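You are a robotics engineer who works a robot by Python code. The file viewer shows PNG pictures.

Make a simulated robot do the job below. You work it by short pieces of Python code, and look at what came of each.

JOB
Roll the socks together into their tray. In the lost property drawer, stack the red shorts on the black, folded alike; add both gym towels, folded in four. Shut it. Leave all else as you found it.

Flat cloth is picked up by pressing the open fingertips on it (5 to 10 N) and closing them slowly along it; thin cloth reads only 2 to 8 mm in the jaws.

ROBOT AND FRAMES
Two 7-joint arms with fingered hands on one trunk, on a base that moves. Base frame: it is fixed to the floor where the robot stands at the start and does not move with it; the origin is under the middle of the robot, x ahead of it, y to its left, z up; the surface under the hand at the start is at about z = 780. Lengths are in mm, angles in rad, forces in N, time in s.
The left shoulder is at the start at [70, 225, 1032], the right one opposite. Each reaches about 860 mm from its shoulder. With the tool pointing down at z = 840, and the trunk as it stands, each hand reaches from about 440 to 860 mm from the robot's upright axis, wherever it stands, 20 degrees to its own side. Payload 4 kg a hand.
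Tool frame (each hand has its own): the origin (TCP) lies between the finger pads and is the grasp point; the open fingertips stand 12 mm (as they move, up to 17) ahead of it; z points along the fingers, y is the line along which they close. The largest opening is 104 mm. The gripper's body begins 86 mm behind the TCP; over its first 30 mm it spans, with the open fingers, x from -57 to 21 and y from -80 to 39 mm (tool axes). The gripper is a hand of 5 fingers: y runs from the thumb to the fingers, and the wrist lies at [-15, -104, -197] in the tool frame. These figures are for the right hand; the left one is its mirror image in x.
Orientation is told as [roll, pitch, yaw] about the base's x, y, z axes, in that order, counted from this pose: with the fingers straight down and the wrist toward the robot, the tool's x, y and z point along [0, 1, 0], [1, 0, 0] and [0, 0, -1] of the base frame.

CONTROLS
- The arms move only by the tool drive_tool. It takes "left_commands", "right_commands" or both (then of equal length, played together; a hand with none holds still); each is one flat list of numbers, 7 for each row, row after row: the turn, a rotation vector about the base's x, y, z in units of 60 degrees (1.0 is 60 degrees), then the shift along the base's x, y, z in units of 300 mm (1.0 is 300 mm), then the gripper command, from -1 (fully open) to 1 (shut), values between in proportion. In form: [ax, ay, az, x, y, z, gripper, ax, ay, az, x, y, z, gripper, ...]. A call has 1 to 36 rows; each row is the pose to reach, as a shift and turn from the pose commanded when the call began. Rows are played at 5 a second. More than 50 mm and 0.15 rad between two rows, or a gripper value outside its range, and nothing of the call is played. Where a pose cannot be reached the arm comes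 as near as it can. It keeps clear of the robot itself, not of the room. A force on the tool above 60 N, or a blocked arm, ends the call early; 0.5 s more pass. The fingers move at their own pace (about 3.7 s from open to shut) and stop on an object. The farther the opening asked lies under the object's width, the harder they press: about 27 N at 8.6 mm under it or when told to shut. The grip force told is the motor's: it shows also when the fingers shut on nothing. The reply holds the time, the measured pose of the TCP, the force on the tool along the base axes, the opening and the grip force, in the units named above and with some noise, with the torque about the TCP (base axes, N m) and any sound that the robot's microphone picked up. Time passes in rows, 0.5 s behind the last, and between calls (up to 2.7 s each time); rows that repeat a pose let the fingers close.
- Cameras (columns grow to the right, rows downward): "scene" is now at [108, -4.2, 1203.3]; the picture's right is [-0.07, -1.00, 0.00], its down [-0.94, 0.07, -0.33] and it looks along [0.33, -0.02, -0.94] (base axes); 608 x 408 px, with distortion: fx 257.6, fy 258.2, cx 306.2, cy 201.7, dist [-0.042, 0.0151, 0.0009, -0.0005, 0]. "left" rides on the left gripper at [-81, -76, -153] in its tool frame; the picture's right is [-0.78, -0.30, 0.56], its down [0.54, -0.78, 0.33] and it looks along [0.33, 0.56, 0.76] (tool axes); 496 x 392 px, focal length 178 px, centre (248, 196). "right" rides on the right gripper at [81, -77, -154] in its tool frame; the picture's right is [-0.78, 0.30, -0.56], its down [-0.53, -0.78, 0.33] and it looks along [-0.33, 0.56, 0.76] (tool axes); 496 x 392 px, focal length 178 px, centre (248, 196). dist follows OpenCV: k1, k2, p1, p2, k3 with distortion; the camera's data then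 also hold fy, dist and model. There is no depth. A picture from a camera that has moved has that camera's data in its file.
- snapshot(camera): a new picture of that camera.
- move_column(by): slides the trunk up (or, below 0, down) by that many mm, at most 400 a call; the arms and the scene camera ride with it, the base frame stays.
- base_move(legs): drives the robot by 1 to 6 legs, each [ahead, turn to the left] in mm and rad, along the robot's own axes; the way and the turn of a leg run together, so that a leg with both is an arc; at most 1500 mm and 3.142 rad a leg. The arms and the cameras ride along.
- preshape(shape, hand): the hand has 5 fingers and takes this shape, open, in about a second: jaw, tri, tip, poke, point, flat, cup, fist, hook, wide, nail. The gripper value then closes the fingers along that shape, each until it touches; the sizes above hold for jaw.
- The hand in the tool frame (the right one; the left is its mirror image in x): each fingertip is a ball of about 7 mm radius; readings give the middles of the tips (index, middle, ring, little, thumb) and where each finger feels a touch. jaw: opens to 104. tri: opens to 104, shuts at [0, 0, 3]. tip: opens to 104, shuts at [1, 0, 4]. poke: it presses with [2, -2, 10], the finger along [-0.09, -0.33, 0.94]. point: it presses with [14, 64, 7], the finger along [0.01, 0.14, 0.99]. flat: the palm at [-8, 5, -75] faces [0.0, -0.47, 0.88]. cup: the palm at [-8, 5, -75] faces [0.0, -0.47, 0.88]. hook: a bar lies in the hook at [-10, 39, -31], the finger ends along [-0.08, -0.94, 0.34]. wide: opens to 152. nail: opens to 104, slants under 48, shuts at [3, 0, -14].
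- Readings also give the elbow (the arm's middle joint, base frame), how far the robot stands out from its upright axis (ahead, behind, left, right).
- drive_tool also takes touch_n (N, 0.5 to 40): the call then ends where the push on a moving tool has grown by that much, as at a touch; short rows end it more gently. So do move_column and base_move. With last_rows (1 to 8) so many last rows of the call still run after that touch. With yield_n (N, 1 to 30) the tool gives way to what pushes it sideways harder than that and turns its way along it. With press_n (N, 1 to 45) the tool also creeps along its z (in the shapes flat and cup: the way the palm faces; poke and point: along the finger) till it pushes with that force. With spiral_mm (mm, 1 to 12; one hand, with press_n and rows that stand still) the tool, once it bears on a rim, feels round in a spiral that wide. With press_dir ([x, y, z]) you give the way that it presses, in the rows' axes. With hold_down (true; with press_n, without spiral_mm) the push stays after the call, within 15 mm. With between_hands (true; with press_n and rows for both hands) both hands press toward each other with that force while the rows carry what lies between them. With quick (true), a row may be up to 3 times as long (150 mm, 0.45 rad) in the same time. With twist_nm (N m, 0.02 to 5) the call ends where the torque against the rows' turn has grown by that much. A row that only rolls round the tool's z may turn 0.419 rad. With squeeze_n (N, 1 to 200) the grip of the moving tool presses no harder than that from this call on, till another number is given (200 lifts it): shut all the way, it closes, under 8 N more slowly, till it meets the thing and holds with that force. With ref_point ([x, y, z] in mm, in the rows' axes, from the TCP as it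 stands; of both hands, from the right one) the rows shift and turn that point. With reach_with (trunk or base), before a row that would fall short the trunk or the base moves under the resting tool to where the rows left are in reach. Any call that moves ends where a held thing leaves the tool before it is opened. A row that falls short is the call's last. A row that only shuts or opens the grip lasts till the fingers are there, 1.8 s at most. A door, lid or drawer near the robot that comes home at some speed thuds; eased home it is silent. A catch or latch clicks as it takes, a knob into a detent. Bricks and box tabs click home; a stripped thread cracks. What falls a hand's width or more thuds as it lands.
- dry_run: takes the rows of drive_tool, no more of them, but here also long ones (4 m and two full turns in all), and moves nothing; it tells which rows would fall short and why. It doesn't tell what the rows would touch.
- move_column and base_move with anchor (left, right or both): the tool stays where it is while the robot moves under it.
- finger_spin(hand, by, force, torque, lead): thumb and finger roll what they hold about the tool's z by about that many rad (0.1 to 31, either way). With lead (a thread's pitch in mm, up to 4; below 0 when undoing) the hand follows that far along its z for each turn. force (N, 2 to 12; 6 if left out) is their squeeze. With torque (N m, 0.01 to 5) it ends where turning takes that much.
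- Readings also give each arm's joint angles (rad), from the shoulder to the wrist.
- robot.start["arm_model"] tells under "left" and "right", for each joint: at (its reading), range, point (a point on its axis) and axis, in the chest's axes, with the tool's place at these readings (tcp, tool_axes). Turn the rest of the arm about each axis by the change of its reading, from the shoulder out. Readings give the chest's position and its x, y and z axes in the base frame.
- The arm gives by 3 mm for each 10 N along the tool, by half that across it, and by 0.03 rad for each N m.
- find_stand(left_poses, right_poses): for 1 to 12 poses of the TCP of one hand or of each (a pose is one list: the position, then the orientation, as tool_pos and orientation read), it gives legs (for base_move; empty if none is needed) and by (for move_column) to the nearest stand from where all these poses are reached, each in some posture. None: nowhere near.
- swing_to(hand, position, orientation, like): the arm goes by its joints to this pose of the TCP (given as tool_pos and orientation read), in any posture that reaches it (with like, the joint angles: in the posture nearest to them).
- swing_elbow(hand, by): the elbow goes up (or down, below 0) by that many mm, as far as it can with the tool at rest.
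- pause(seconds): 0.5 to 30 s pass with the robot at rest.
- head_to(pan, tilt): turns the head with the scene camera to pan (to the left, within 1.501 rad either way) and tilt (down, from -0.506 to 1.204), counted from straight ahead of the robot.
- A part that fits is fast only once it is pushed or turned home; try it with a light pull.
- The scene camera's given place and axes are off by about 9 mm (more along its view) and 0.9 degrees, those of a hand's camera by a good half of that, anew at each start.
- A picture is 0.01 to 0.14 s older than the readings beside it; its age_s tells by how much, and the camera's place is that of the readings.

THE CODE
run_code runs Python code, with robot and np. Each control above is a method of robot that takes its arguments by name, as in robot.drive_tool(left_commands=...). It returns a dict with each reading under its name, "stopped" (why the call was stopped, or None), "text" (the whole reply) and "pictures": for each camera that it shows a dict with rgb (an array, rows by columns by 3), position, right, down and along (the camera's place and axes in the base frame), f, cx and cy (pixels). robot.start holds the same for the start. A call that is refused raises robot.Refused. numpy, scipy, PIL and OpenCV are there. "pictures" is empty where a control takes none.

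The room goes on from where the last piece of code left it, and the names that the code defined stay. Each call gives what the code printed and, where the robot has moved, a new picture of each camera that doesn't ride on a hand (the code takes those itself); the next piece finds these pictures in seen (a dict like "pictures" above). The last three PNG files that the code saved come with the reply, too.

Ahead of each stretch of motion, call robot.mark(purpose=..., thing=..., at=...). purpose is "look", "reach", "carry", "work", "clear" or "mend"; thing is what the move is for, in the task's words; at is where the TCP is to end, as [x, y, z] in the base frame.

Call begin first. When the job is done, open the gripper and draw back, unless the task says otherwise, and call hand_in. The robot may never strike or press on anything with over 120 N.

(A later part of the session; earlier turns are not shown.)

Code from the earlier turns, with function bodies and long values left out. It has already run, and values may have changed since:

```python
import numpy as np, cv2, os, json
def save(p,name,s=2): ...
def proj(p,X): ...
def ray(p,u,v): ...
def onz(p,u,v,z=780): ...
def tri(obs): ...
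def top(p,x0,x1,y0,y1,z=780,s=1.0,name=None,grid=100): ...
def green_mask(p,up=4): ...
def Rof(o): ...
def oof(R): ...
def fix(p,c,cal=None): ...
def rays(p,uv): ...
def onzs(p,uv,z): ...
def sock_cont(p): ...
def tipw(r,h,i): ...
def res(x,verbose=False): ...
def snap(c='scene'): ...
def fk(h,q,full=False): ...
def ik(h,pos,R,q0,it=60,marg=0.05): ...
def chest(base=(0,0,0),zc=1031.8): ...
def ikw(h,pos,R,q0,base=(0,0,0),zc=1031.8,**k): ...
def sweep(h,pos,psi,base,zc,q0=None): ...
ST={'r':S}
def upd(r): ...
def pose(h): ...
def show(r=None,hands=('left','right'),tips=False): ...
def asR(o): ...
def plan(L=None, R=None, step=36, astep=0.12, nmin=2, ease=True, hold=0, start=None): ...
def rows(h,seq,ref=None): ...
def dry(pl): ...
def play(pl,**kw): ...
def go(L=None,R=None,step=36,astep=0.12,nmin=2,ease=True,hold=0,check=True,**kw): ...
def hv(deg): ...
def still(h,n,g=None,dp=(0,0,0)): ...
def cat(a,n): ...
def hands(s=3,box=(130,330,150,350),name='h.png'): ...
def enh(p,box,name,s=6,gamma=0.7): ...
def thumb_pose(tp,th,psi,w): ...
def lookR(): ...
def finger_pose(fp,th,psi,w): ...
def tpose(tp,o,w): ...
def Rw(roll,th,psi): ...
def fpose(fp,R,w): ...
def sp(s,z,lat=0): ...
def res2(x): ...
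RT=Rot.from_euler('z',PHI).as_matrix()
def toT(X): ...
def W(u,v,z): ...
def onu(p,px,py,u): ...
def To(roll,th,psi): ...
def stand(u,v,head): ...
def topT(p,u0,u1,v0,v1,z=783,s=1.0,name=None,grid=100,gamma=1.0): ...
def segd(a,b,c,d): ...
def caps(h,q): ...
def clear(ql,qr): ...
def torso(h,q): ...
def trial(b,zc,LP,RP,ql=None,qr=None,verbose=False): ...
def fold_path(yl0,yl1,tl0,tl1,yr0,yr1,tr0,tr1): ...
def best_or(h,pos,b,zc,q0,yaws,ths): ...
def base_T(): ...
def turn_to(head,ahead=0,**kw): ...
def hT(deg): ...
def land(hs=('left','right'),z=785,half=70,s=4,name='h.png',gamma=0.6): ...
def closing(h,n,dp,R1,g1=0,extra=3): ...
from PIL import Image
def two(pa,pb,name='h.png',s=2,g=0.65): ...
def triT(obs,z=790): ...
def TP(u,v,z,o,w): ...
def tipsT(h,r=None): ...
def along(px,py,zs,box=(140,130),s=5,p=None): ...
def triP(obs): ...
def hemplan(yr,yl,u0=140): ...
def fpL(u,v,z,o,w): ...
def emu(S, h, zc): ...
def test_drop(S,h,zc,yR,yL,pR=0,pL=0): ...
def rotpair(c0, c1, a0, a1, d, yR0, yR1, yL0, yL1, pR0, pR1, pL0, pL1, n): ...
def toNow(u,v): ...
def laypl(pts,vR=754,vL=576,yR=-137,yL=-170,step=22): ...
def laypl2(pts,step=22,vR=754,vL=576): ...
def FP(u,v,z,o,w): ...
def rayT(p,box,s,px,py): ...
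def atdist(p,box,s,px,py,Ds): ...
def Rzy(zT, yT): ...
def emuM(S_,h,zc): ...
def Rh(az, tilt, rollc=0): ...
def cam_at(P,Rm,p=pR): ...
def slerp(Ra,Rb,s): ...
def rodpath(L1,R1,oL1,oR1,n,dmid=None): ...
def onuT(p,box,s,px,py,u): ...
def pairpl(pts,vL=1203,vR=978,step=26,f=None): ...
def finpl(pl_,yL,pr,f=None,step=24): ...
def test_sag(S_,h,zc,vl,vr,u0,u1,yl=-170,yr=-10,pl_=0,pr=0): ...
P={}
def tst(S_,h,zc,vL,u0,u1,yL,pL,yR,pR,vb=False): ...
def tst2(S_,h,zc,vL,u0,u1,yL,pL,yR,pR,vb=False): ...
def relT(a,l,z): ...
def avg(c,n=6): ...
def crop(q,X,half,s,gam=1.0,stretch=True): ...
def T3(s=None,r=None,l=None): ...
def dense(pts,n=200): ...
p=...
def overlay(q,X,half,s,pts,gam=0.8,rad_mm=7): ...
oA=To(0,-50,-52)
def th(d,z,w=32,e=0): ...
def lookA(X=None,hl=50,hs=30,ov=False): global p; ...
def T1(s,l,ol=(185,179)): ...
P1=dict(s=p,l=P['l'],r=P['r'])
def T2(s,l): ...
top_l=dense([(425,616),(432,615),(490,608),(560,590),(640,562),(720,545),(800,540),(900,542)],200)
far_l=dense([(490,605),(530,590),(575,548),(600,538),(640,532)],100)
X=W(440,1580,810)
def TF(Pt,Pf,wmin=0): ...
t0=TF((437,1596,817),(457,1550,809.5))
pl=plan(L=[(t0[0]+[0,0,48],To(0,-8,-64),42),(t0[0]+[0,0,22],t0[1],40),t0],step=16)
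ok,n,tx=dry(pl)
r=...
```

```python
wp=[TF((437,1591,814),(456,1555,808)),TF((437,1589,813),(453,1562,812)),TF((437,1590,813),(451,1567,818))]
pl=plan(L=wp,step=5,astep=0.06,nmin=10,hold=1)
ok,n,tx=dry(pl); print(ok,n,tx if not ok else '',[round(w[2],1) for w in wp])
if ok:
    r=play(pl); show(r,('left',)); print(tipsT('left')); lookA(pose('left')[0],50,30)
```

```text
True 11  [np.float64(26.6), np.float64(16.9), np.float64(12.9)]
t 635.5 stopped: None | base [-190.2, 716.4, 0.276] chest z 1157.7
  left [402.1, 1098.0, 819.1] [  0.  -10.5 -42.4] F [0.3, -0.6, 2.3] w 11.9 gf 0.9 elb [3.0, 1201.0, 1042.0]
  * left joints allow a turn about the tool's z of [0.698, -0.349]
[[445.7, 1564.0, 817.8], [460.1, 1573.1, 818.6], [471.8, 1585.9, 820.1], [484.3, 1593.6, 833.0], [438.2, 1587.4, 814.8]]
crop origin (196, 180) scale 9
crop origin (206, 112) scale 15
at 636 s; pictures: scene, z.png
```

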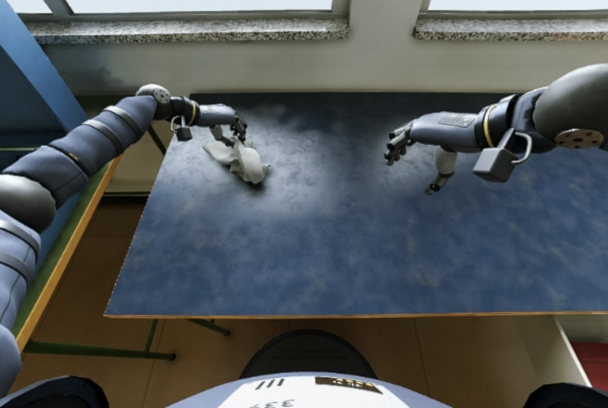

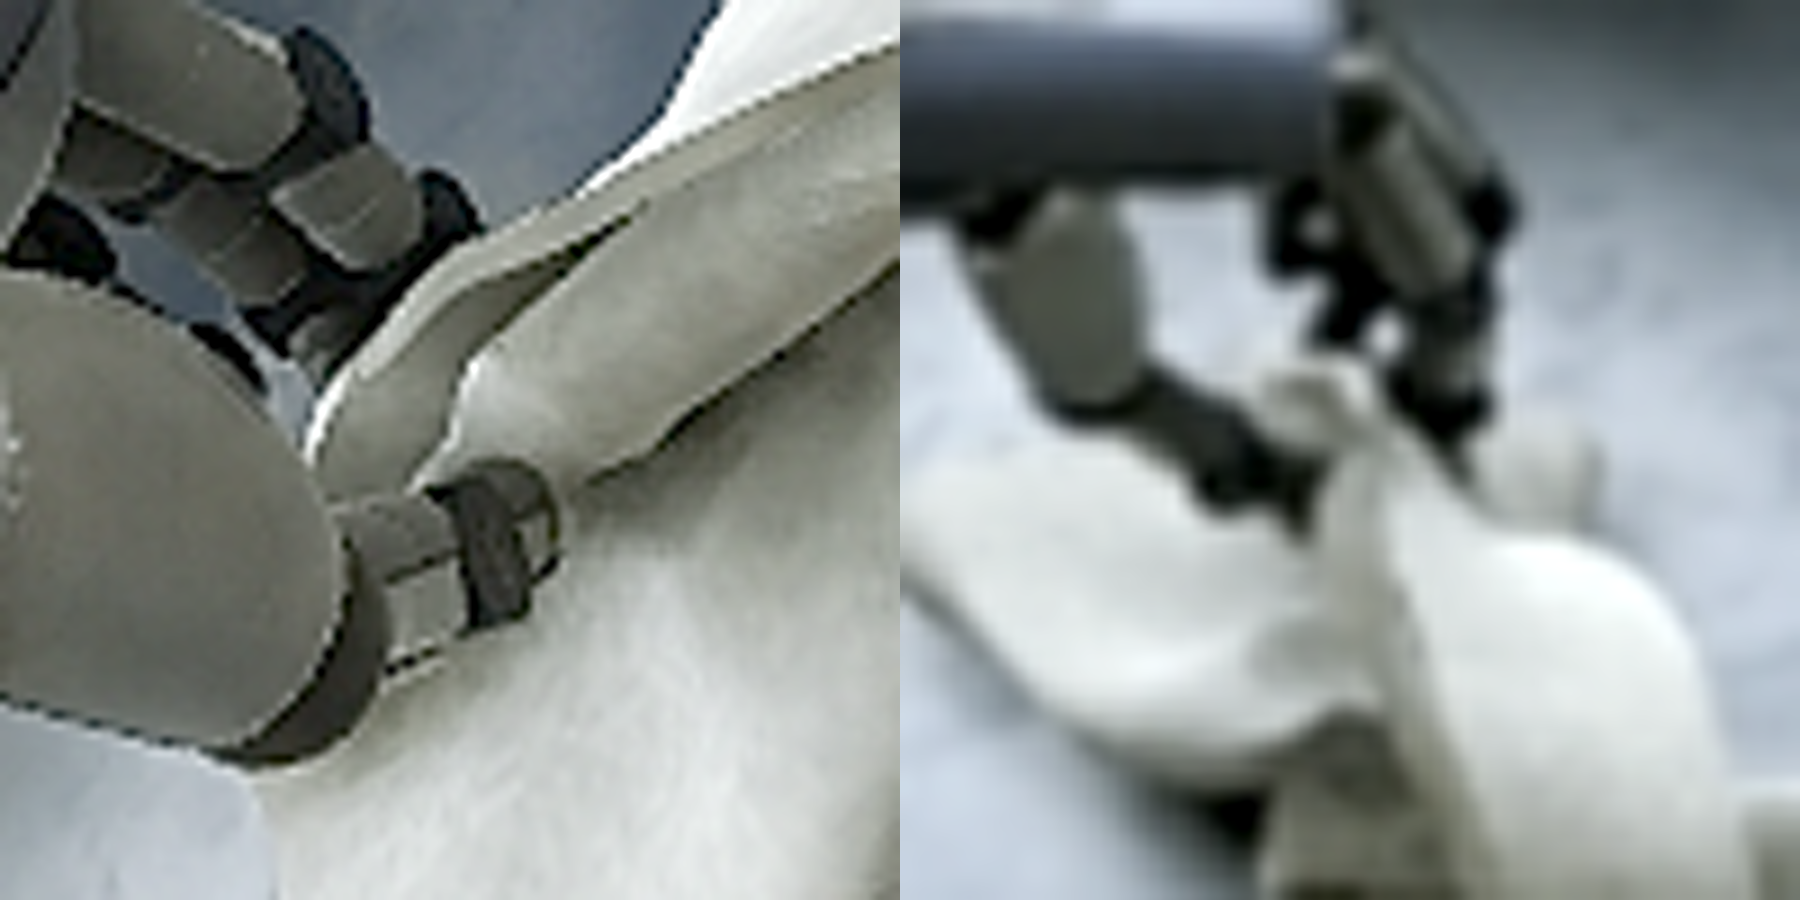

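```python
P['r']=avg('right',4); P1=dict(s=p,l=P['l'],r=P['r'])
def T3b(s,l): return triP([(P1['s'],(206,112),15,(s[0]-3,s[1]+8)),(P1['l'],(196,180),9,(l[0]-3,l[1]+27))])
pp,Rm=pose('left')
top_l=dense([(315,470),(325,420),(365,350),(440,275),(520,235),(640,170),(800,95)],200)
for s in [(365,400),(400,365),(450,375),(480,430),(490,500),(500,580),(530,660)]:
    best=min(((T3b(s,tuple(l)),l) for l in top_l),key=lambda x:x[0][1][0]); X=best[0][0]; print(s,best[1].round(),best[0],(Rm.T@(W(*X)-pp)).round())
rl=dense([(440,470),(490,410),(560,350),(660,280),(800,190)],200)
for s in [(440,450),(440,500),(445,580),(470,660)]:
    best=min(((T3b(s,tuple(l)),l) for l in rl),key=lambda x:x[0][1][0]); X=best[0][0]; print('ridge',s,best[1].round(),best[0],(Rm.T@(W(*X)-pp)).round())
X=pp
Image.fromarray(np.hstack([crop(P1['s'],X,22,20,1.3),crop(P1['r'],X,22,20,1.0)])).save('z.png')
```

```text
(365, 400) [423. 288.] (array([ 411. , 1579.6,  865.7]), [0.0, 0.0]) [-27. -10. -49.]
(400, 365) [321. 435.] (array([ 447.4, 1585.4,  839.7]), [0.3, 0.3]) [  7.  -1. -21.]
(450, 375) [348. 373.] (array([ 448.1, 1576.9,  836.9]), [0.0, 0.0]) [  3.   6. -17.]
(480, 430) [474. 256.] (array([ 425.4, 1566.4,  844.8]), [0.0, 0.0]) [-22.   5. -25.]
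(490, 500) [625. 177.] (array([ 403.7, 1560.6,  848.8]), [0.0, 0.0]) [-43.  -0. -30.]
(500, 580) [800.  95.] (array([ 382.9, 1555.3,  851.1]), [0.5, 0.5]) [-64.  -6. -34.]
(530, 660) [800.  95.] (array([ 383.6, 1551.5,  839. ]), [6.6, 6.6]) [-65.  -5. -21.]
ridge (440, 450) [440. 470.] (array([ 446.9, 1582.8,  819. ]), [0.3, 0.3]) [ 5. -3. -0.]
ridge (440, 500) [569. 343.] (array([ 415.5, 1573.8,  837.4]), [0.0, 0.0]) [-27.  -8. -20.]
ridge (445, 580) [792. 195.] (array([ 383. , 1565.1,  850.4]), [0.0, 0.0]) [-59. -14. -34.]
ridge (470, 660) [798. 191.] (array([ 383.1, 1562. ,  838.7]), [5.9, 5.9]) [-60. -14. -22.]
crop origin (214, 120) scale 20
crop origin (199, 73) scale 20
at 636 s; pictures: z.png
```

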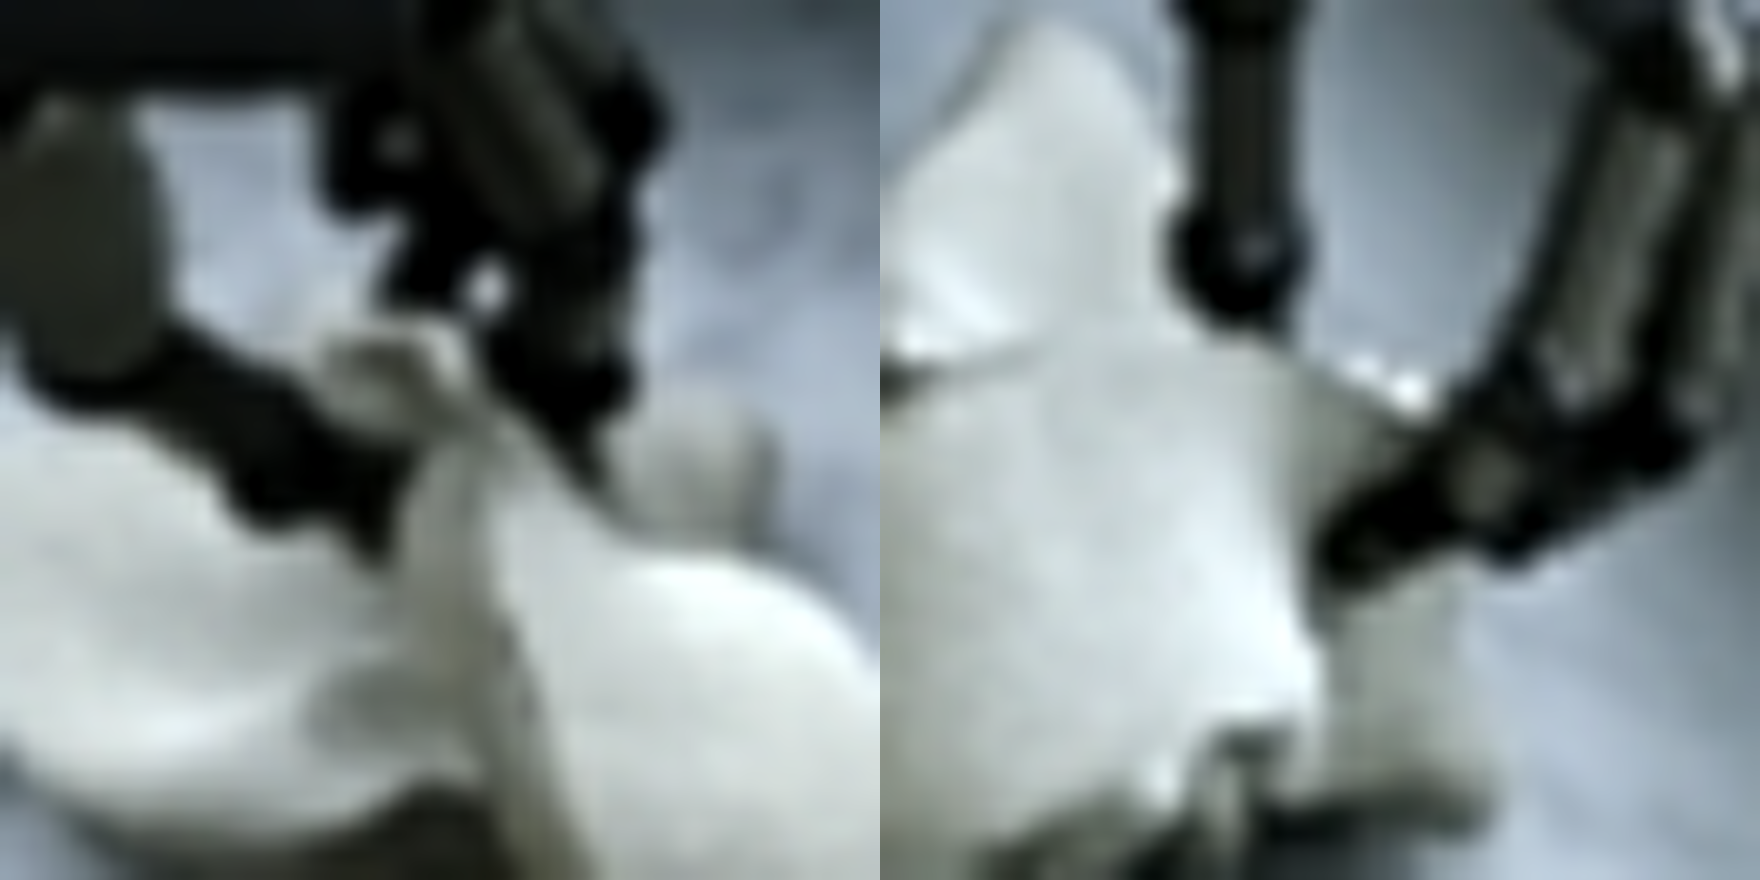

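```python
def ray_tool(q,org,s,px,py,h='left'):
    pp,Rm=pose(h); o=np.array(q['position'],float); X=onz(q,org[0]+px/s-0.5,org[1]+py/s-0.5,700); d=X-o; d/=np.linalg.norm(d)
    return Rm.T@(o-pp),Rm.T@d
for nm,pt in dict(r1=(640,205),r2=(540,300),r3=(470,370),r4=(450,440),r5=(420,490),e1=(440,275),e2=(365,350),e3=(320,430),e4=(315,470),thumb=(515,505)).items():
    o,d=ray_tool(P1['l'],(196,180),9,pt[0]-3,pt[1]+27)
    print(nm,[ (o+d*(y-o[1])/d[1]).round() for y in (-8,-3,2,7)])
print(np.array(ST['r']['left_fingertips']))
```

```text
r1 [array([-46.,  -8., -37.]), array([-43.,  -3., -28.]), array([-40.,   2., -20.]), array([-37.,   7., -11.])]
r2 [array([-31.,  -8., -32.]), array([-27.,  -3., -23.]), array([-23.,   2., -14.]), array([-19.,   7.,  -5.])]
r3 [array([-18.,  -8., -28.]), array([-13.,  -3., -18.]), array([-8.,  2., -9.]), array([-4.,  7.,  0.])]
r4 [array([ -7.,  -8., -16.]), array([-1., -3., -6.]), array([4., 2., 4.]), array([10.,  7., 14.])]
r5 [array([ 3., -8., -9.]), array([ 9., -3.,  1.]), array([16.,  2., 12.]), array([22.,  7., 23.])]
e1 [array([-28.,  -8., -47.]), array([-24.,  -3., -39.]), array([-20.,   2., -31.]), array([-16.,   7., -23.])]
e2 [array([-16.,  -8., -43.]), array([-11.,  -3., -35.]), array([ -6.,   2., -26.]), array([ -1.,   7., -18.])]
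e3 [array([ -2.,  -8., -34.]), array([  3.,  -3., -26.]), array([  9.,   2., -17.]), array([15.,  7., -8.])]
e4 [array([  4.,  -8., -28.]), array([ 11.,  -3., -18.]), array([17.,  2., -9.]), array([23.,  7.,  1.])]
thumb [array([ 1., -8.,  9.]), array([ 7., -3., 21.]), array([14.,  2., 33.]), array([20.,  7., 45.])]
[[ -5.7  12.4   3.6]
 [ 11.3  12.1   2.7]
 [ 27.9   7.5   0.4]
 [ 42.6   9.7 -12.3]
 [ -0.1 -11.7   2.2]]
at 636 s; pictures: none, as the robot has not moved
```

```python
pp,Rm=pose('left')
r=play({'left':closing('left',4,1.5*Rm[:,0],Rm)},squeeze_n=18); show(r,('left',)); print(r['left_fingertips'])
robot.mark(purpose='work',thing='white gym towel',at=[float(x) for x in W(300,1500,1300)])
r=go(L=[(W(440,1577,870),To(0,-12,-56),None),(W(410,1560,960),To(0,-15,-50),None)],step=18); show(r,('left',)); print(r['left_fingertips'])
lookA(pose('left')[0]+[0,0,-40],90,50)
```

```text
t 637.4 stopped: None | base [-190.2, 716.4, 0.276] chest z 1157.7
  left [402.2, 1098.7, 819.0] [  0.  -10.5 -42.4] F [0.3, -0.8, 1.6] w 2.9 gf 18.1 elb [3.0, 1201.0, 1042.0]
  * left_mean force [0.19, -0.8, 1.66]
  * right_mean force [-1.36, -0.91, 1.29]
  * left joints allow a turn about the tool's z of [0.698, -0.349]
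[[-6.0, 11.5, 4.5], [10.2, 8.2, 4.1], [28.4, 4.5, 0.5], [43.1, 6.0, -11.8], [0.6, -7.7, 1.8]]
t 640.0 stopped: None | base [-190.2, 716.4, 0.276] chest z 1158.4
  left [374.9, 1071.7, 960.4] [ -0.1 -14.9 -33.5] F [0.8, -1.0, 0.5] w 2.6 gf 17.6 elb [-43.0, 1246.0, 1100.0]
  * left joints allow a turn about the tool's z of [2.443, -3.316]
[[-6.0, 11.5, 4.5], [11.2, 8.6, 4.4], [28.2, 3.1, 0.4], [43.1, 6.0, -11.8], [-0.6, -7.0, 1.5]]
crop origin (176, 153) scale 5
crop origin (181, 72) scale 9
at 642 s; pictures: scene, z.png
```

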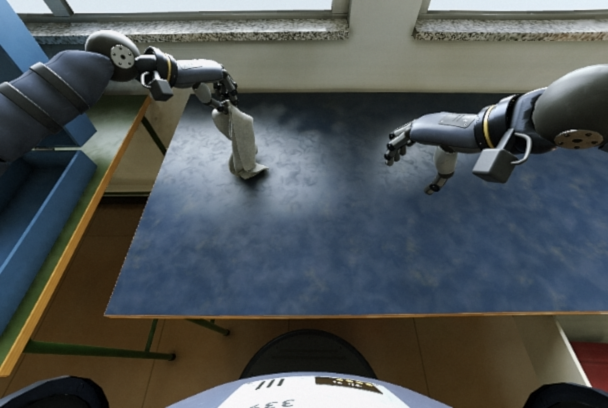

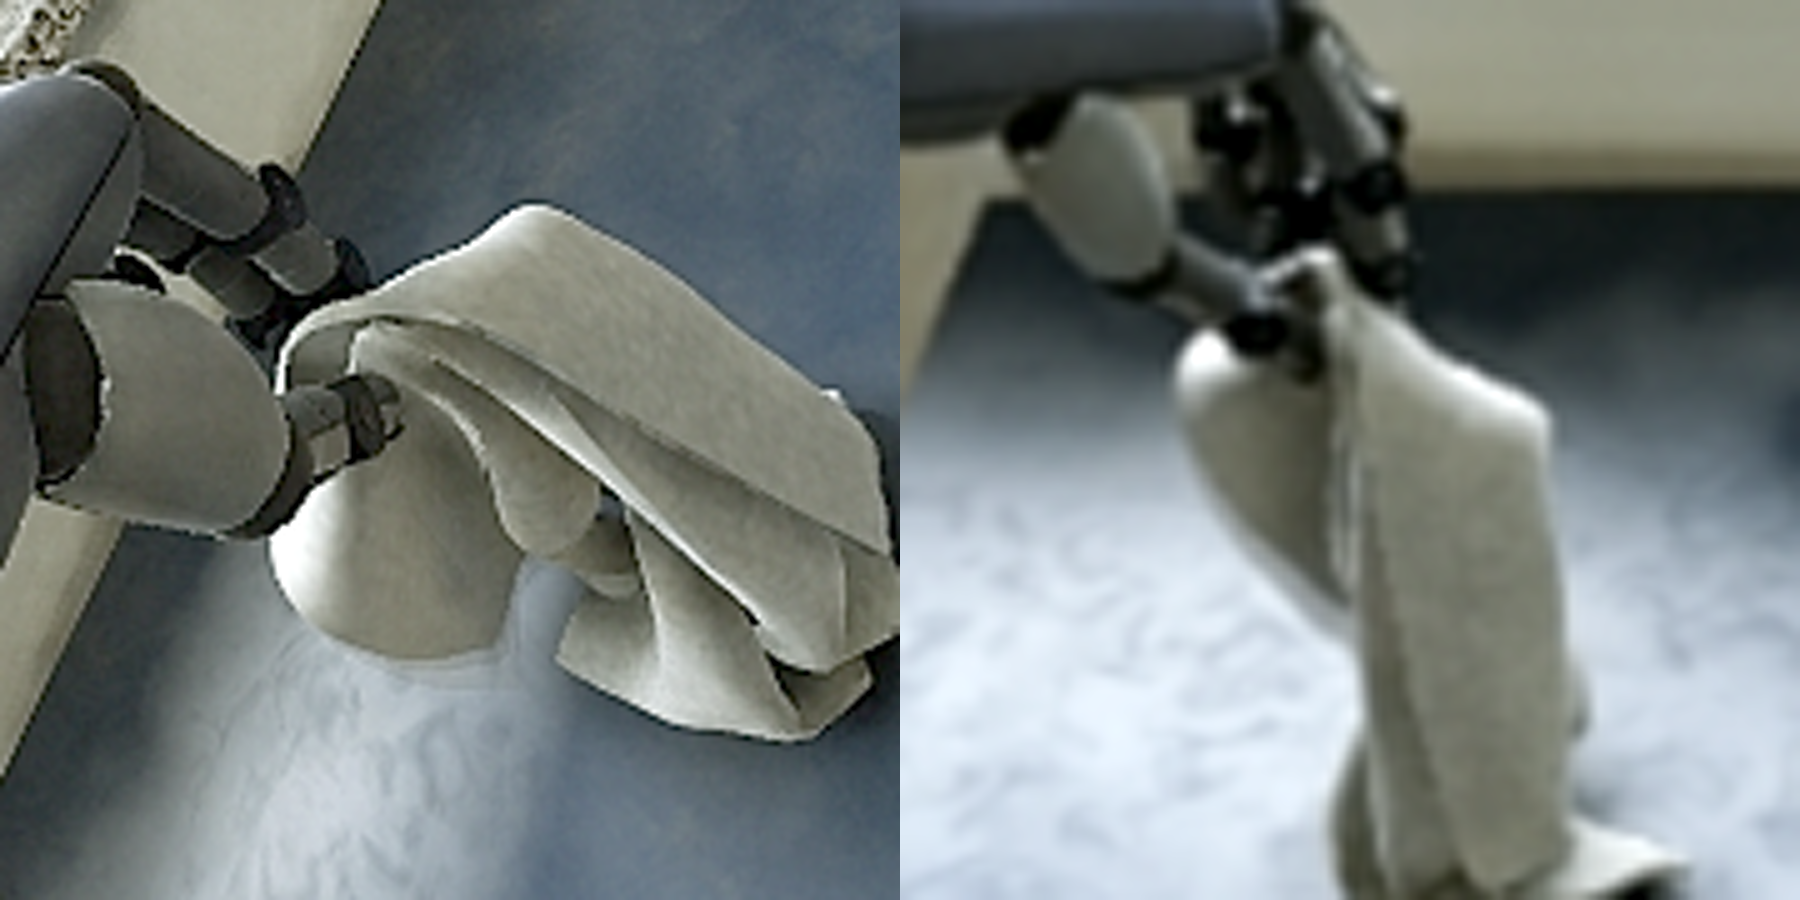

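```python
r=go(L=[(W(360,1525,1110),To(0,-25,-45),None),(W(300,1470,1290),To(0,-40,-45),None)],step=30); show(r,('left',))
r=upd(robot.head_to(pan=0.0,tilt=0.62))
p=avg('scene',3); P['l']=avg('left',3); P['r']=avg('right',3)
save(p['rgb'][:,130:430],'s.png',2.6)
save(np.hstack([P['l']['rgb'],P['r']['rgb']]),'h.png',1.7)
```

```text
t 645.3 stopped: None | base [-190.2, 716.4, 0.276] chest z 1158.7
  left [295.1, 952.9, 1289.6] [ -0.2 -40.1 -28.2] F [1.1, 0.4, 0.5] w 2.9 gf 17.7 elb [-57.0, 1255.0, 1203.0]
  * left joints allow a turn about the tool's z of [3.142, -2.618]
at 649 s; pictures: scene, s.png, h.png
```

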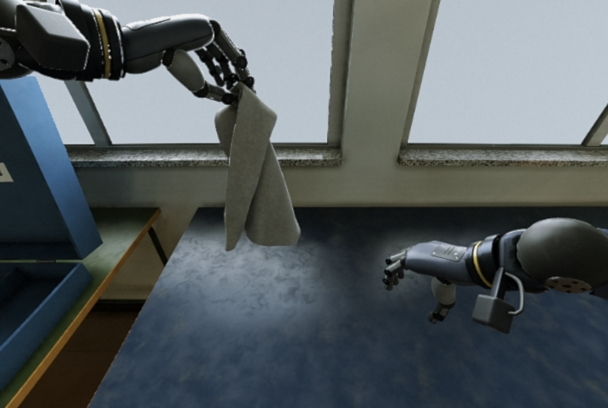

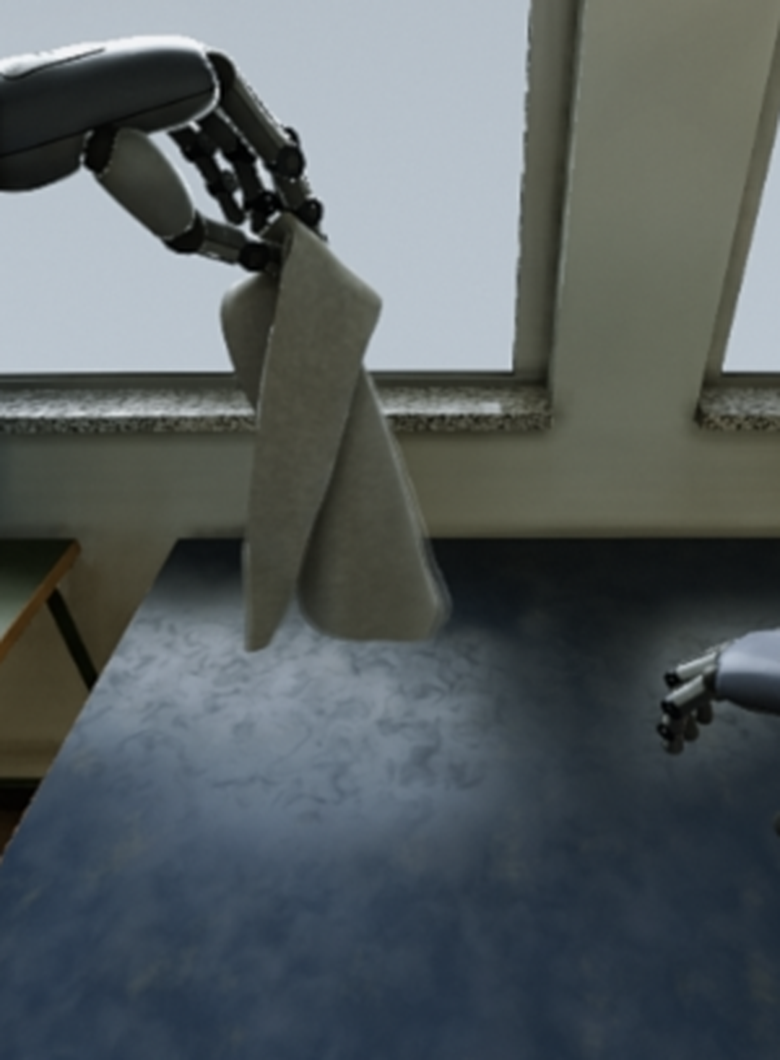

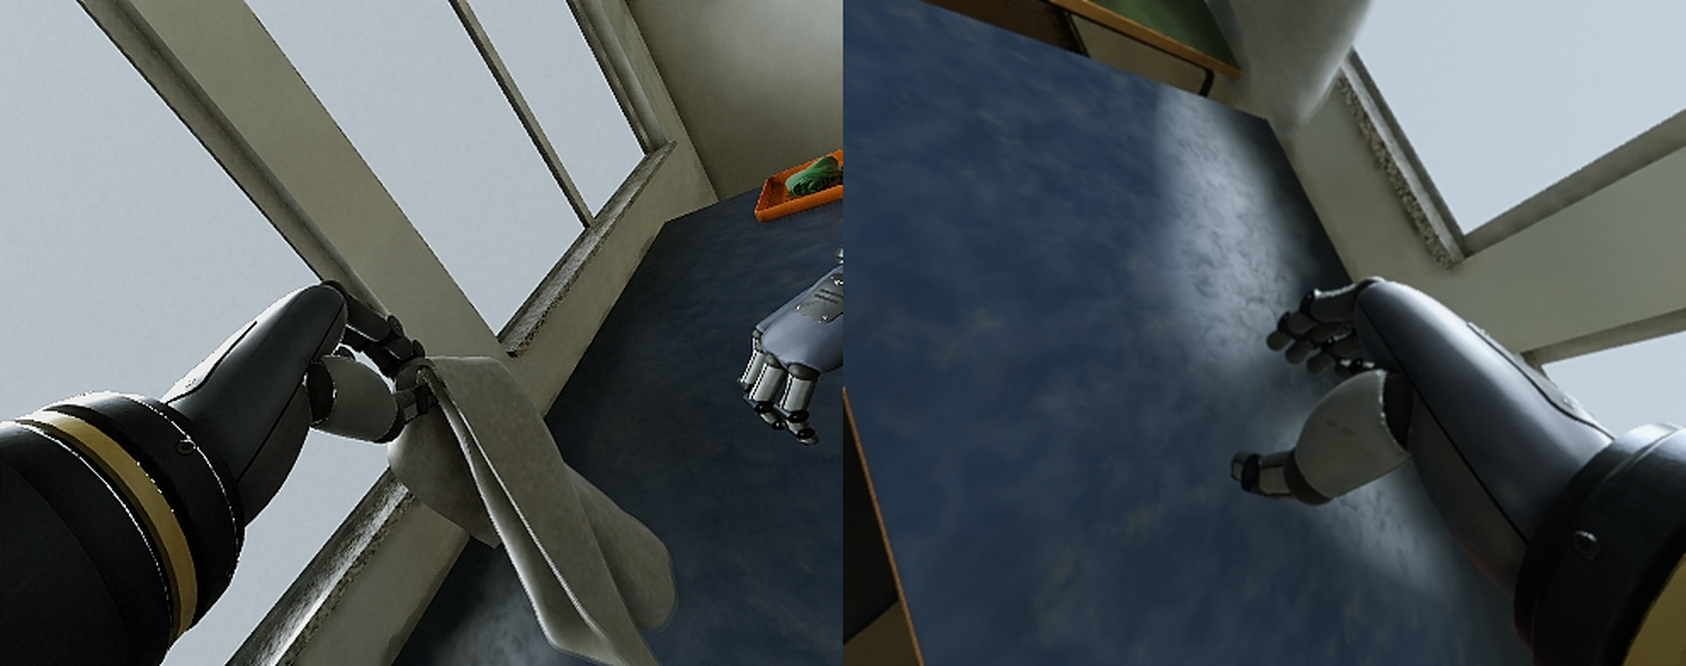

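```python
p=avg('scene',6); P['l']=avg('left',6); P['r']=avg('right',4); P1=dict(s=p,l=P['l'],r=P['r'])
def box(q,x0,y0,x1,y1,s,lo=None,hi=None,gam=1.0):
    im=q['rgb'][y0:y1,x0:x1].astype(float)
    lo=np.percentile(im,1) if lo is None else lo; hi=np.percentile(im,99.5) if hi is None else hi
    im=np.clip((im-lo)/(hi-lo),0,1)**gam
    return cv2.resize((255*im).astype(np.uint8),None,fx=s,fy=s,interpolation=cv2.INTER_CUBIC)
a=box(p,200,70,320,270,5,30,150); b=box(P['l'],215,192,415,392,5,20,150)
Image.fromarray(np.hstack([a,b])).save('z.png'); print(toT(np.array(p['position'])))
```

```text
[ -65.08304194 1382.66778056 1374.30602784]
at 650 s; pictures: z.png
```

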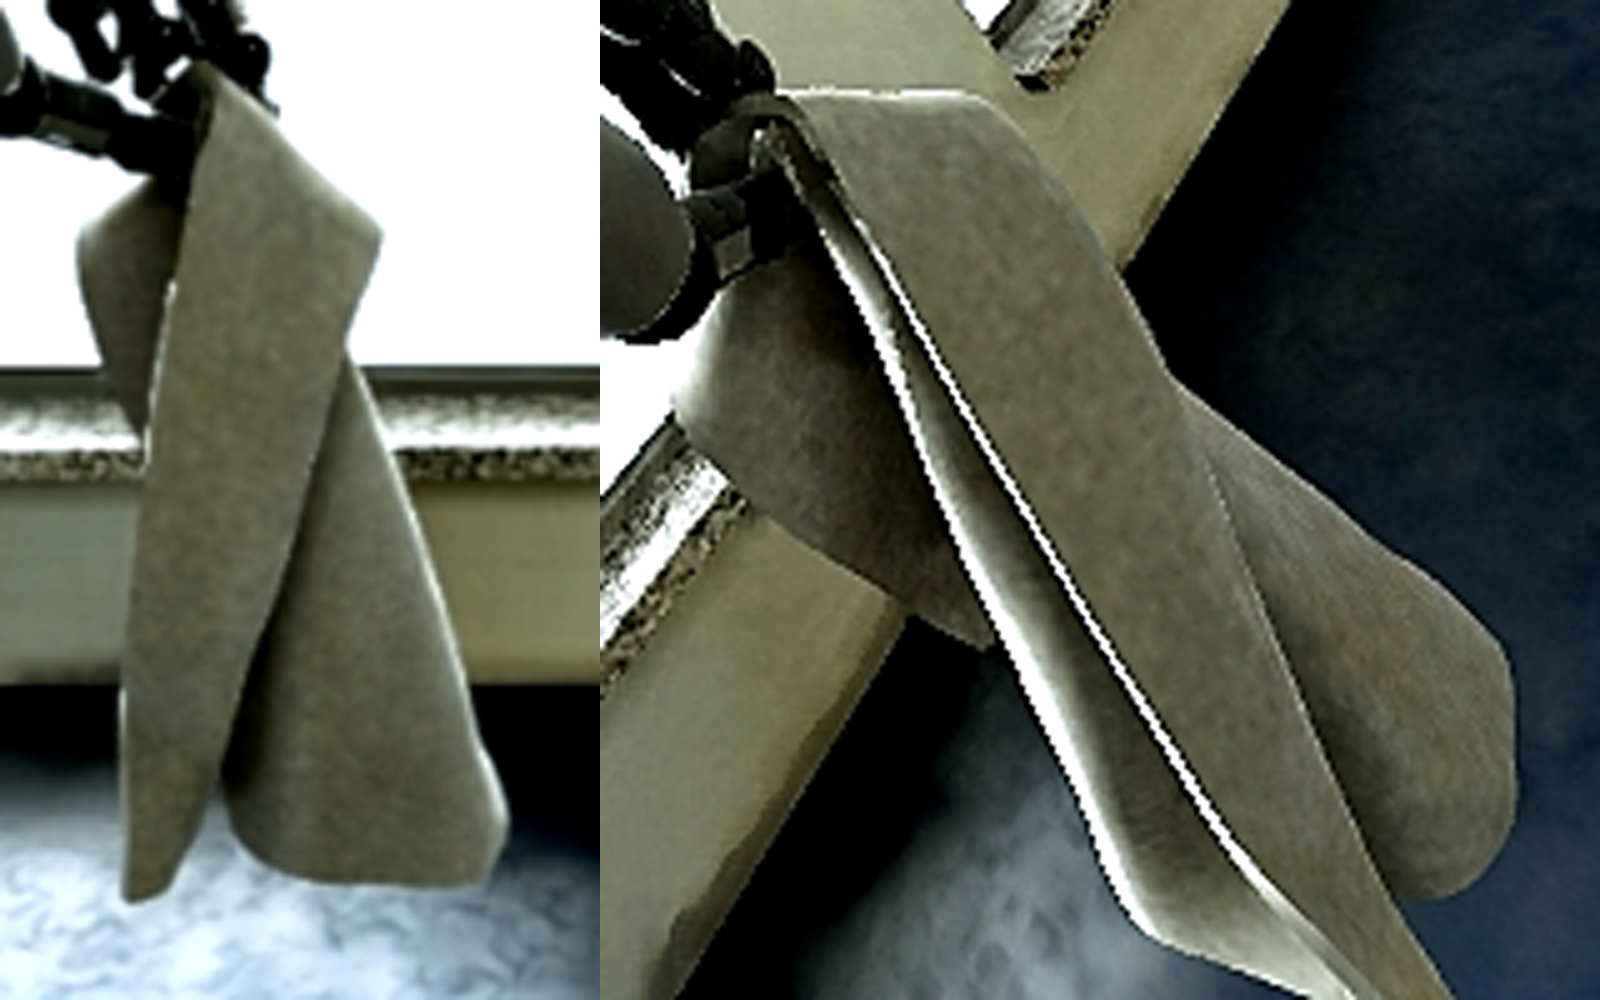

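```python
def T4(s=None,l=None,r=None):
    obs=[]
    if s: obs.append((P1['s'],(200,70),5,(s[0]-1,s[1]+2)))
    if l: obs.append((P1['l'],(215,192),5,(l[0]-2,l[1]+15)))
    if r: obs.append((P1['r'],(0,0),1,r))
    return triP(obs)
edge=dense([(215,130),(265,230),(340,380),(430,530),(540,700),(650,870),(750,975),(790,1020)],300)
for s in [(195,180),(172,300),(150,450),(133,600),(127,750),(127,850),(128,895)]:
    best=min(((T4(s,tuple(l)),l) for l in edge),key=lambda x:x[0][1][0]); print('edge',s,best[1].round(),best[0])
print('D',T4((378,238),(385,100)))
print('Bfold',T4((80,240),(75,405)))
print('B\'',T4((145,435),(385,648)))
print('right bottom',T4((505,830),(905,660)), T4((480,882),(910,810)),T4((250,860),(820,895)))
save(P['r']['rgb'][0:130,190:350],'z.png',6)
```

```text
edge (195, 180) [247. 194.] (array([ 271.6, 1466.8, 1285. ]), [0.1, 0.1])
edge (172, 300) [319. 341.] (array([ 268.2, 1476.7, 1254.6]), [0.1, 0.1])
edge (150, 450) [429. 528.] (array([ 261.3, 1487.6, 1214.2]), [0.0, 0.0])
edge (133, 600) [560. 732.] (array([ 252.2, 1497.9, 1170.4]), [0.0, 0.0])
edge (127, 750) [720. 944.] (array([ 241. , 1505.4, 1123. ]), [0.0, 0.0])
edge (127, 850) [ 790. 1020.] (array([ 241.2, 1508.6, 1085.1]), [4.7, 4.7])
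edge (128, 895) [ 790. 1020.] (array([ 247.1, 1510.2, 1063.5]), [9.4, 9.4])
D (array([ 280.8, 1422. , 1267.5]), [0.5, 0.5])
Bfold (array([ 322.6, 1515.4, 1256.6]), [2.8, 2.8])
B' (array([ 274.4, 1501.2, 1205.1]), [10.1, 10.1])
right bottom (array([ 269.7, 1401.4, 1049.8]), [14.5, 14.5]) (array([ 280.6, 1418.4, 1008.8]), [21.6, 21.6]) (array([ 257.4, 1478.2, 1060.5]), [0.1, 0.1])
at 650 s; pictures: z.png
```

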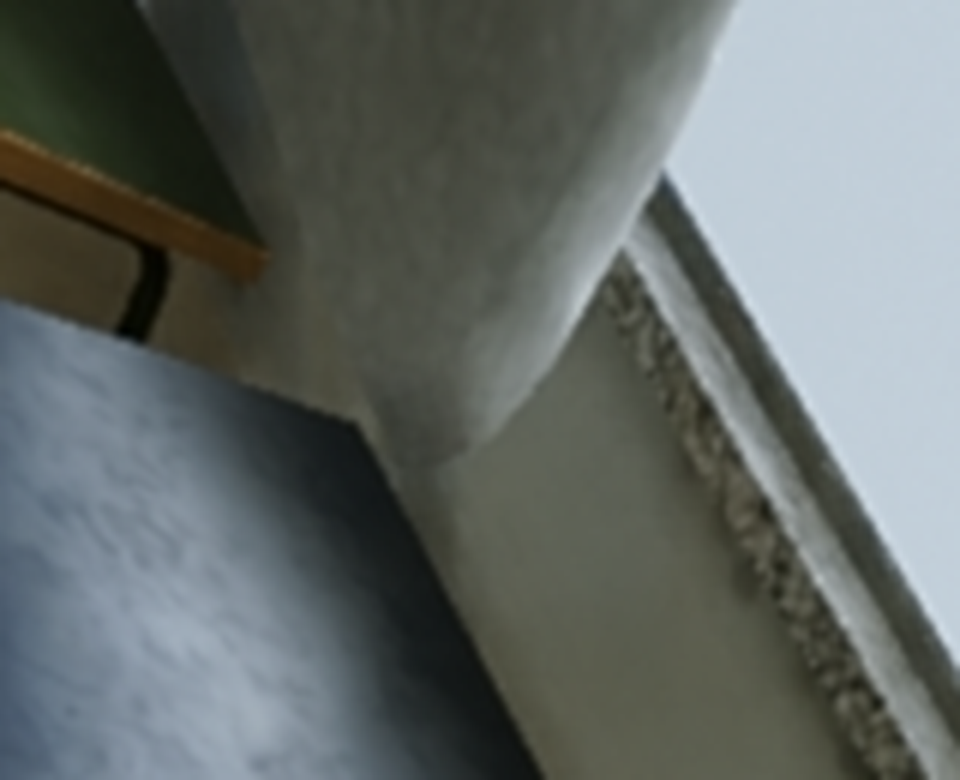

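```python
for uu in (260,290,320,350):
    q=P1['s']; o=toT(np.array(q['position'])); out=[]
    for s in [(440,600),(475,730),(505,830),(480,882)]:
        X=toT(onz(q,200+s[0]/5-.5,70+s[1]/5-.5,700)); d=X-o; out.append((o+d*(uu-o[0])/d[0]).round())
    print(uu,out)
print(triP([(P1['s'],(200,70),5,(480,882)),(P1['r'],(190,0),6,(430,462))]),triP([(P1['s'],(200,70),5,(505,820)),(P1['r'],(190,0),6,(430,462))]))
```

```text
260 [array([ 260., 1408., 1166.]), array([ 260., 1399., 1116.]), array([ 260., 1390., 1073.]), array([ 260., 1399., 1048.])]
290 [array([ 290., 1411., 1147.]), array([ 290., 1400., 1092.]), array([ 290., 1390., 1045.]), array([ 290., 1400., 1018.])]
320 [array([ 320., 1413., 1127.]), array([ 320., 1402., 1069.]), array([ 320., 1391., 1017.]), array([ 320., 1402.,  988.])]
350 [array([ 350., 1415., 1108.]), array([ 350., 1403., 1045.]), array([ 350., 1392.,  989.]), array([ 350., 1403.,  958.])]
(array([ 296.1, 1397. , 1021.5]), [7.7, 7.7]) (array([ 305.5, 1392.6, 1029.3]), [5.2, 5.2])
at 650 s; pictures: none, as the robot has not moved
```

```python
oC=Rh(78,15)
robot.mark(purpose='mend',thing='white gym towel',at=[float(x) for x in W(302,1430,1085)])
pl=plan(R=[(W(270,1290,1070),slerp(pose('right')[1],oC,0.75) if False else Rh(70,35),92),(W(290,1370,1092),oC,95),(W(302,1430,1085),oC,95)],step=26)
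ok,n,tx=dry(pl); print(ok,n,tx if not ok else '')
if ok:
    r=play(pl); show(r); print(tipsT('right'))
    p=avg('scene',3); P['l']=avg('left',3); P['r']=avg('right',3)
    Image.fromarray(np.hstack([box(p,190,70,350,290,4,20,170),box(P['r'],100,90,320,310,4,10,170)])).save('z.png')
```

```text
True 19 
t 654.3 stopped: None | base [-190.2, 716.4, 0.276] chest z 1158.1
  left [295.2, 953.1, 1289.3] [ -0.2 -40.1 -28.2] F [-0.1, 0.0, 0.8] w 2.9 gf 18.2 elb [-57.0, 1255.0, 1203.0]
  right [308.3, 915.6, 1084.5] [74.8 -0.1  4.7] F [-0.2, -1.5, 2.3] w 92.5 gf 0.1 elb [245.0, 405.0, 1091.0]
  * right joints allow a turn about the tool's z of [2.618, -6.283]
[[355.6, 1423.6, 1089.4], [355.0, 1419.5, 1073.6], [354.2, 1410.9, 1057.4], [347.5, 1392.9, 1047.5], [248.7, 1444.6, 1083.7]]
at 655 s; pictures: scene, z.png
```

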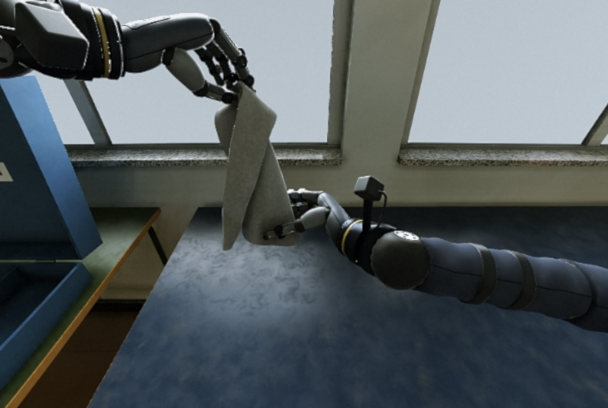

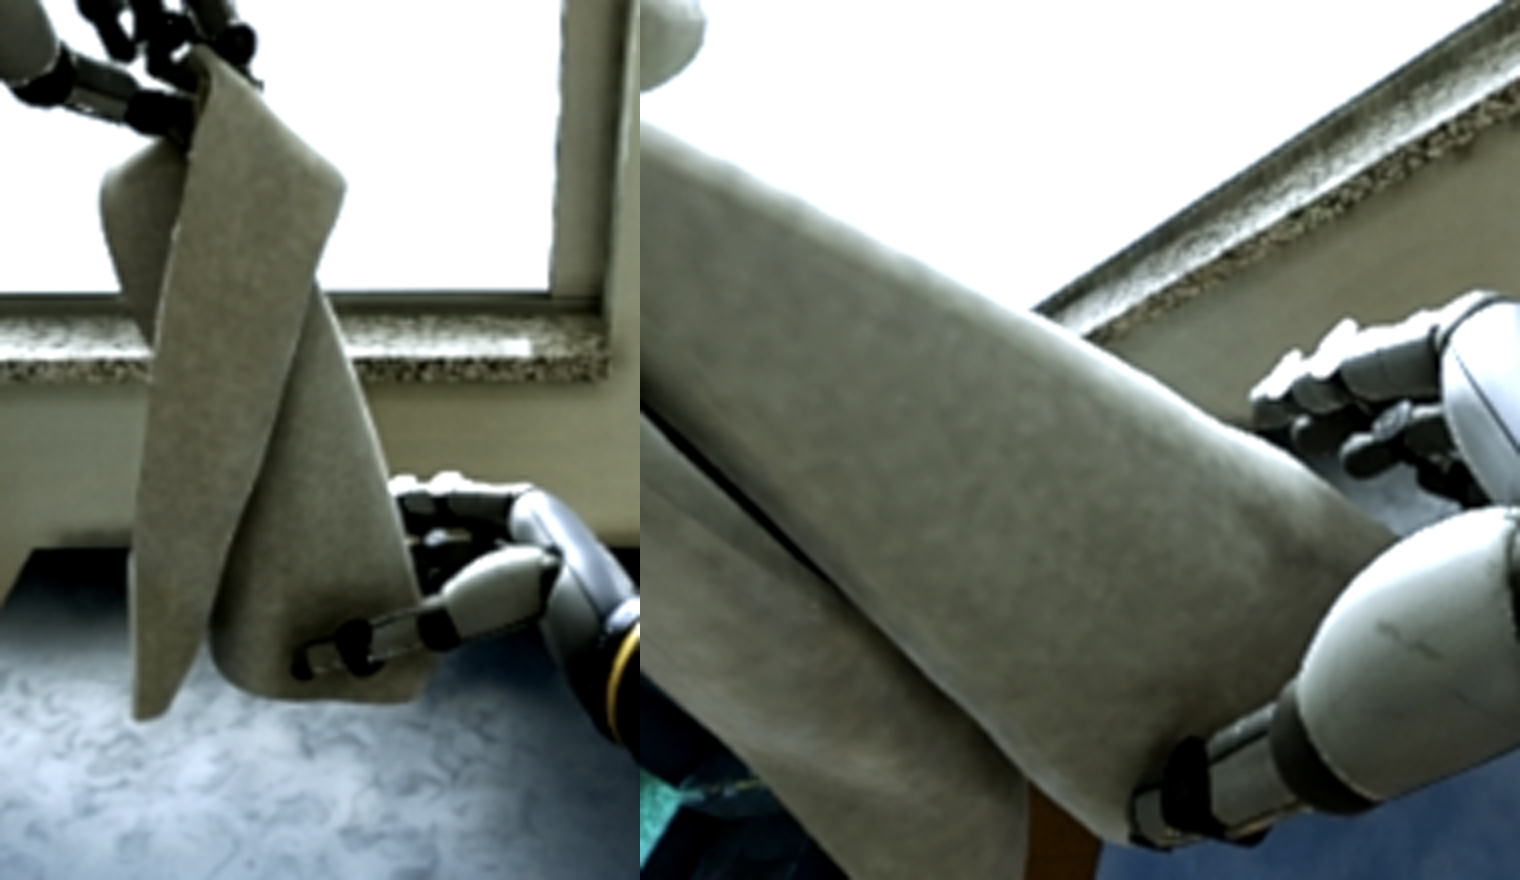

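```python
pp,Rm=pose('right')
r=play({'right':closing('right',16,-8*Rm[:,1]+6*Rm[:,0],Rm)},squeeze_n=20); show(r,('right',))
r=play({'left':still('left',2)},squeeze_n=7); show(r,('left',)); print(r['left_fingertips'])
a=toT(pose('left')[0]); b=toT(pose('right')[0]); print(a,b,np.linalg.norm(a-b))
tgt=np.array([232,1372,1082.]); print(np.linalg.norm(a-tgt))
r=go(R=[(W(*tgt),Rh(68,8),None)],step=10); show(r); print(r['left_fingertips'])
p=avg('scene',3); P['l']=avg('left',3); P['r']=avg('right',3)
Image.fromarray(np.hstack([box(p,190,70,390,290,4,20,170),box(P['l'],200,172,420,392,4,10,170)])).save('z.png')
```

```text
t 662.4 stopped: None | base [-190.2, 716.4, 0.276] chest z 1157.9
  right [300.6, 916.6, 1090.7] [74.8 -0.1  4.7] F [0.4, 1.1, 0.7] w 7.8 gf 20.5 elb [247.0, 408.0, 1092.0]
  * left_mean force [-0.17, 0.2, 0.75]
  * right_mean force [0.46, 1.05, 0.62]
  * right joints allow a turn about the tool's z of [2.618, -6.283]
t 663.4 stopped: None | base [-190.2, 716.4, 0.276] chest z 1157.9
  left [295.1, 953.1, 1289.2] [ -0.2 -40.1 -28.2] F [-0.2, 0.2, 0.7] w 2.9 gf 7.4 elb [-57.0, 1255.0, 1203.0]
  * left_mean force [-0.18, 0.22, 0.73]
  * right_mean force [0.46, 1.06, 0.64]
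  * left joints allow a turn about the tool's z of [3.142, -2.618]
[[-7.6, 12.0, 5.2], [11.2, 10.1, 3.9], [28.2, 3.1, 0.4], [42.8, 4.9, -12.6], [-0.6, -6.8, 1.9]]
[ 300.04036266 1469.67378189 1289.2       ] [ 294.84399418 1433.02944052 1090.7       ] 201.9209251167397
238.95919865251676
t 666.4 stopped: None | base [-190.2, 716.4, 0.276] chest z 1158.6
  left [295.6, 952.9, 1288.8] [ -0.2 -40.  -28.2] F [-0.9, -0.9, -1.3] w 1.7 gf 7.3 elb [-57.0, 1255.0, 1203.0]
  right [257.8, 840.1, 1082.4] [82.2  0.2 -5.4] F [1.0, 3.4, 4.3] w 7.5 gf 19.9 elb [191.0, 360.0, 1010.0]
  * right joints allow a turn about the tool's z of [1.396, -1.047]
[[-6.0, 11.3, 4.6], [11.0, 9.3, 4.4], [28.2, 3.1, 0.4], [42.8, 4.9, -12.6], [-0.5, -7.8, 2.2]]
at 667 s; pictures: scene, z.png
```

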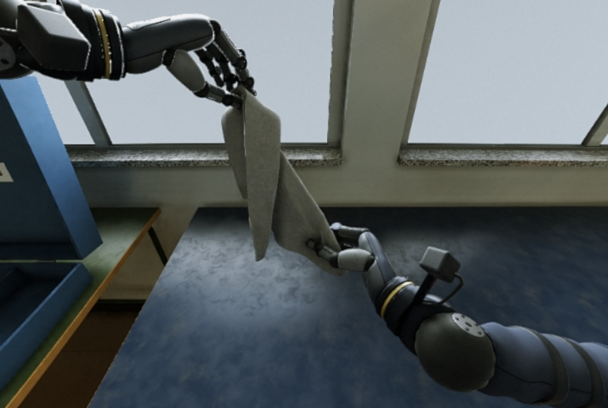

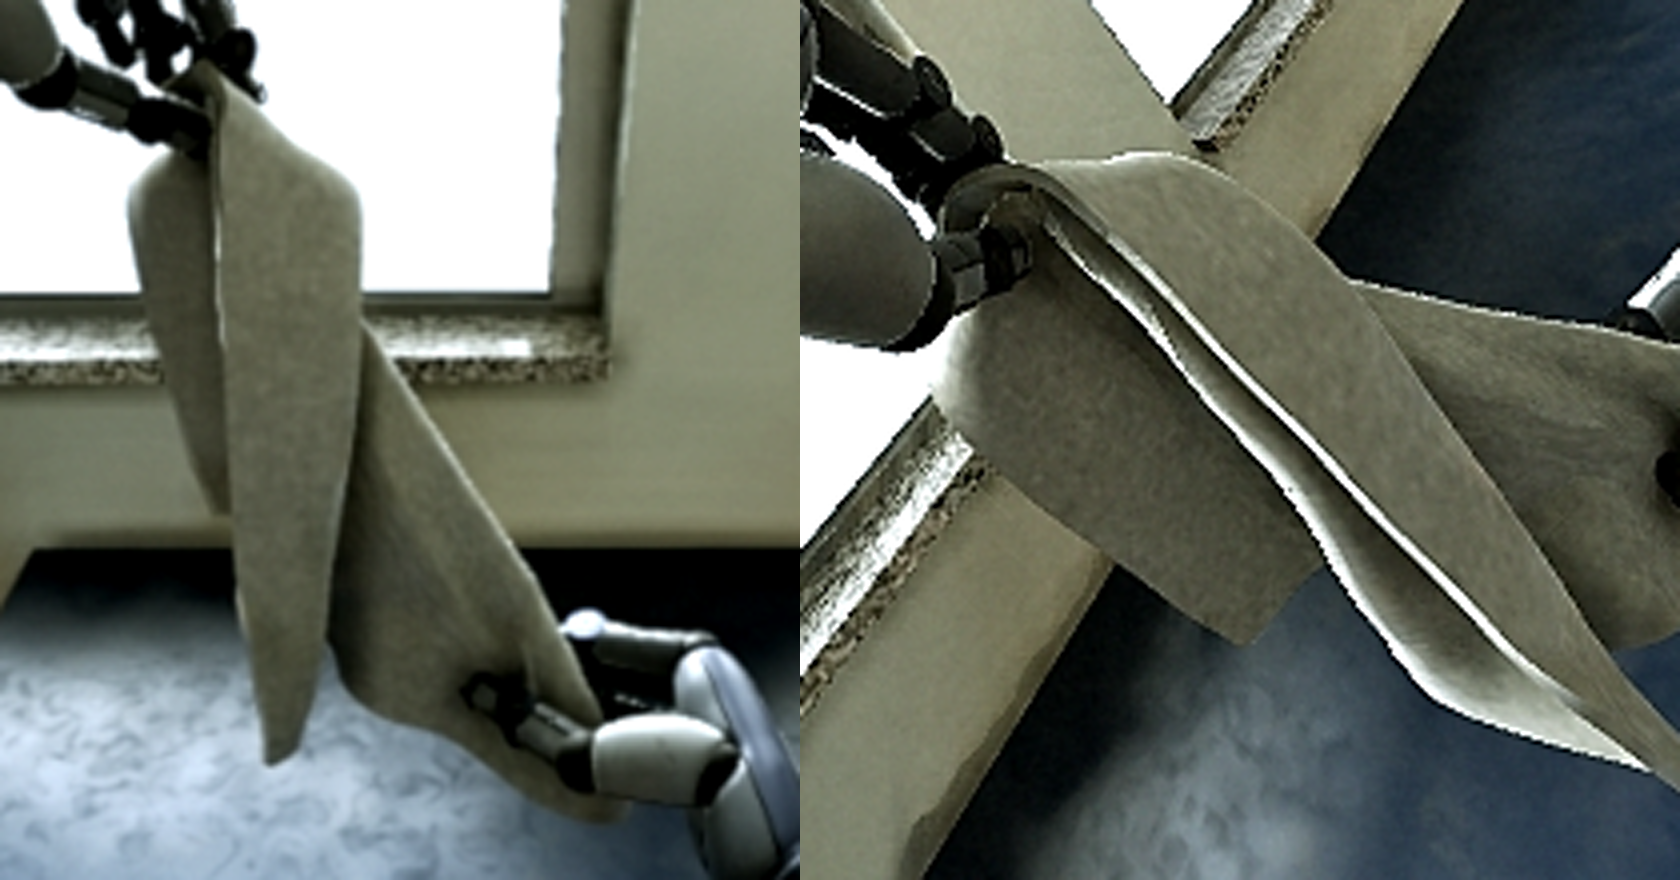

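```python
P['l']=avg('left',6); p=avg('scene',6)
a=np.hstack([box(P1['l'],220,198,275,253,9,10,130,0.8),box(P['l'],220,198,275,253,9,10,130,0.8)])
b=np.hstack([box(P1['s'],218,72,273,127,9,10,130,0.8),box(p,218,72,273,127,9,10,130,0.8)])
Image.fromarray(np.vstack([a,b])).save('z.png')
```

```text
at 667 s; pictures: z.png
```

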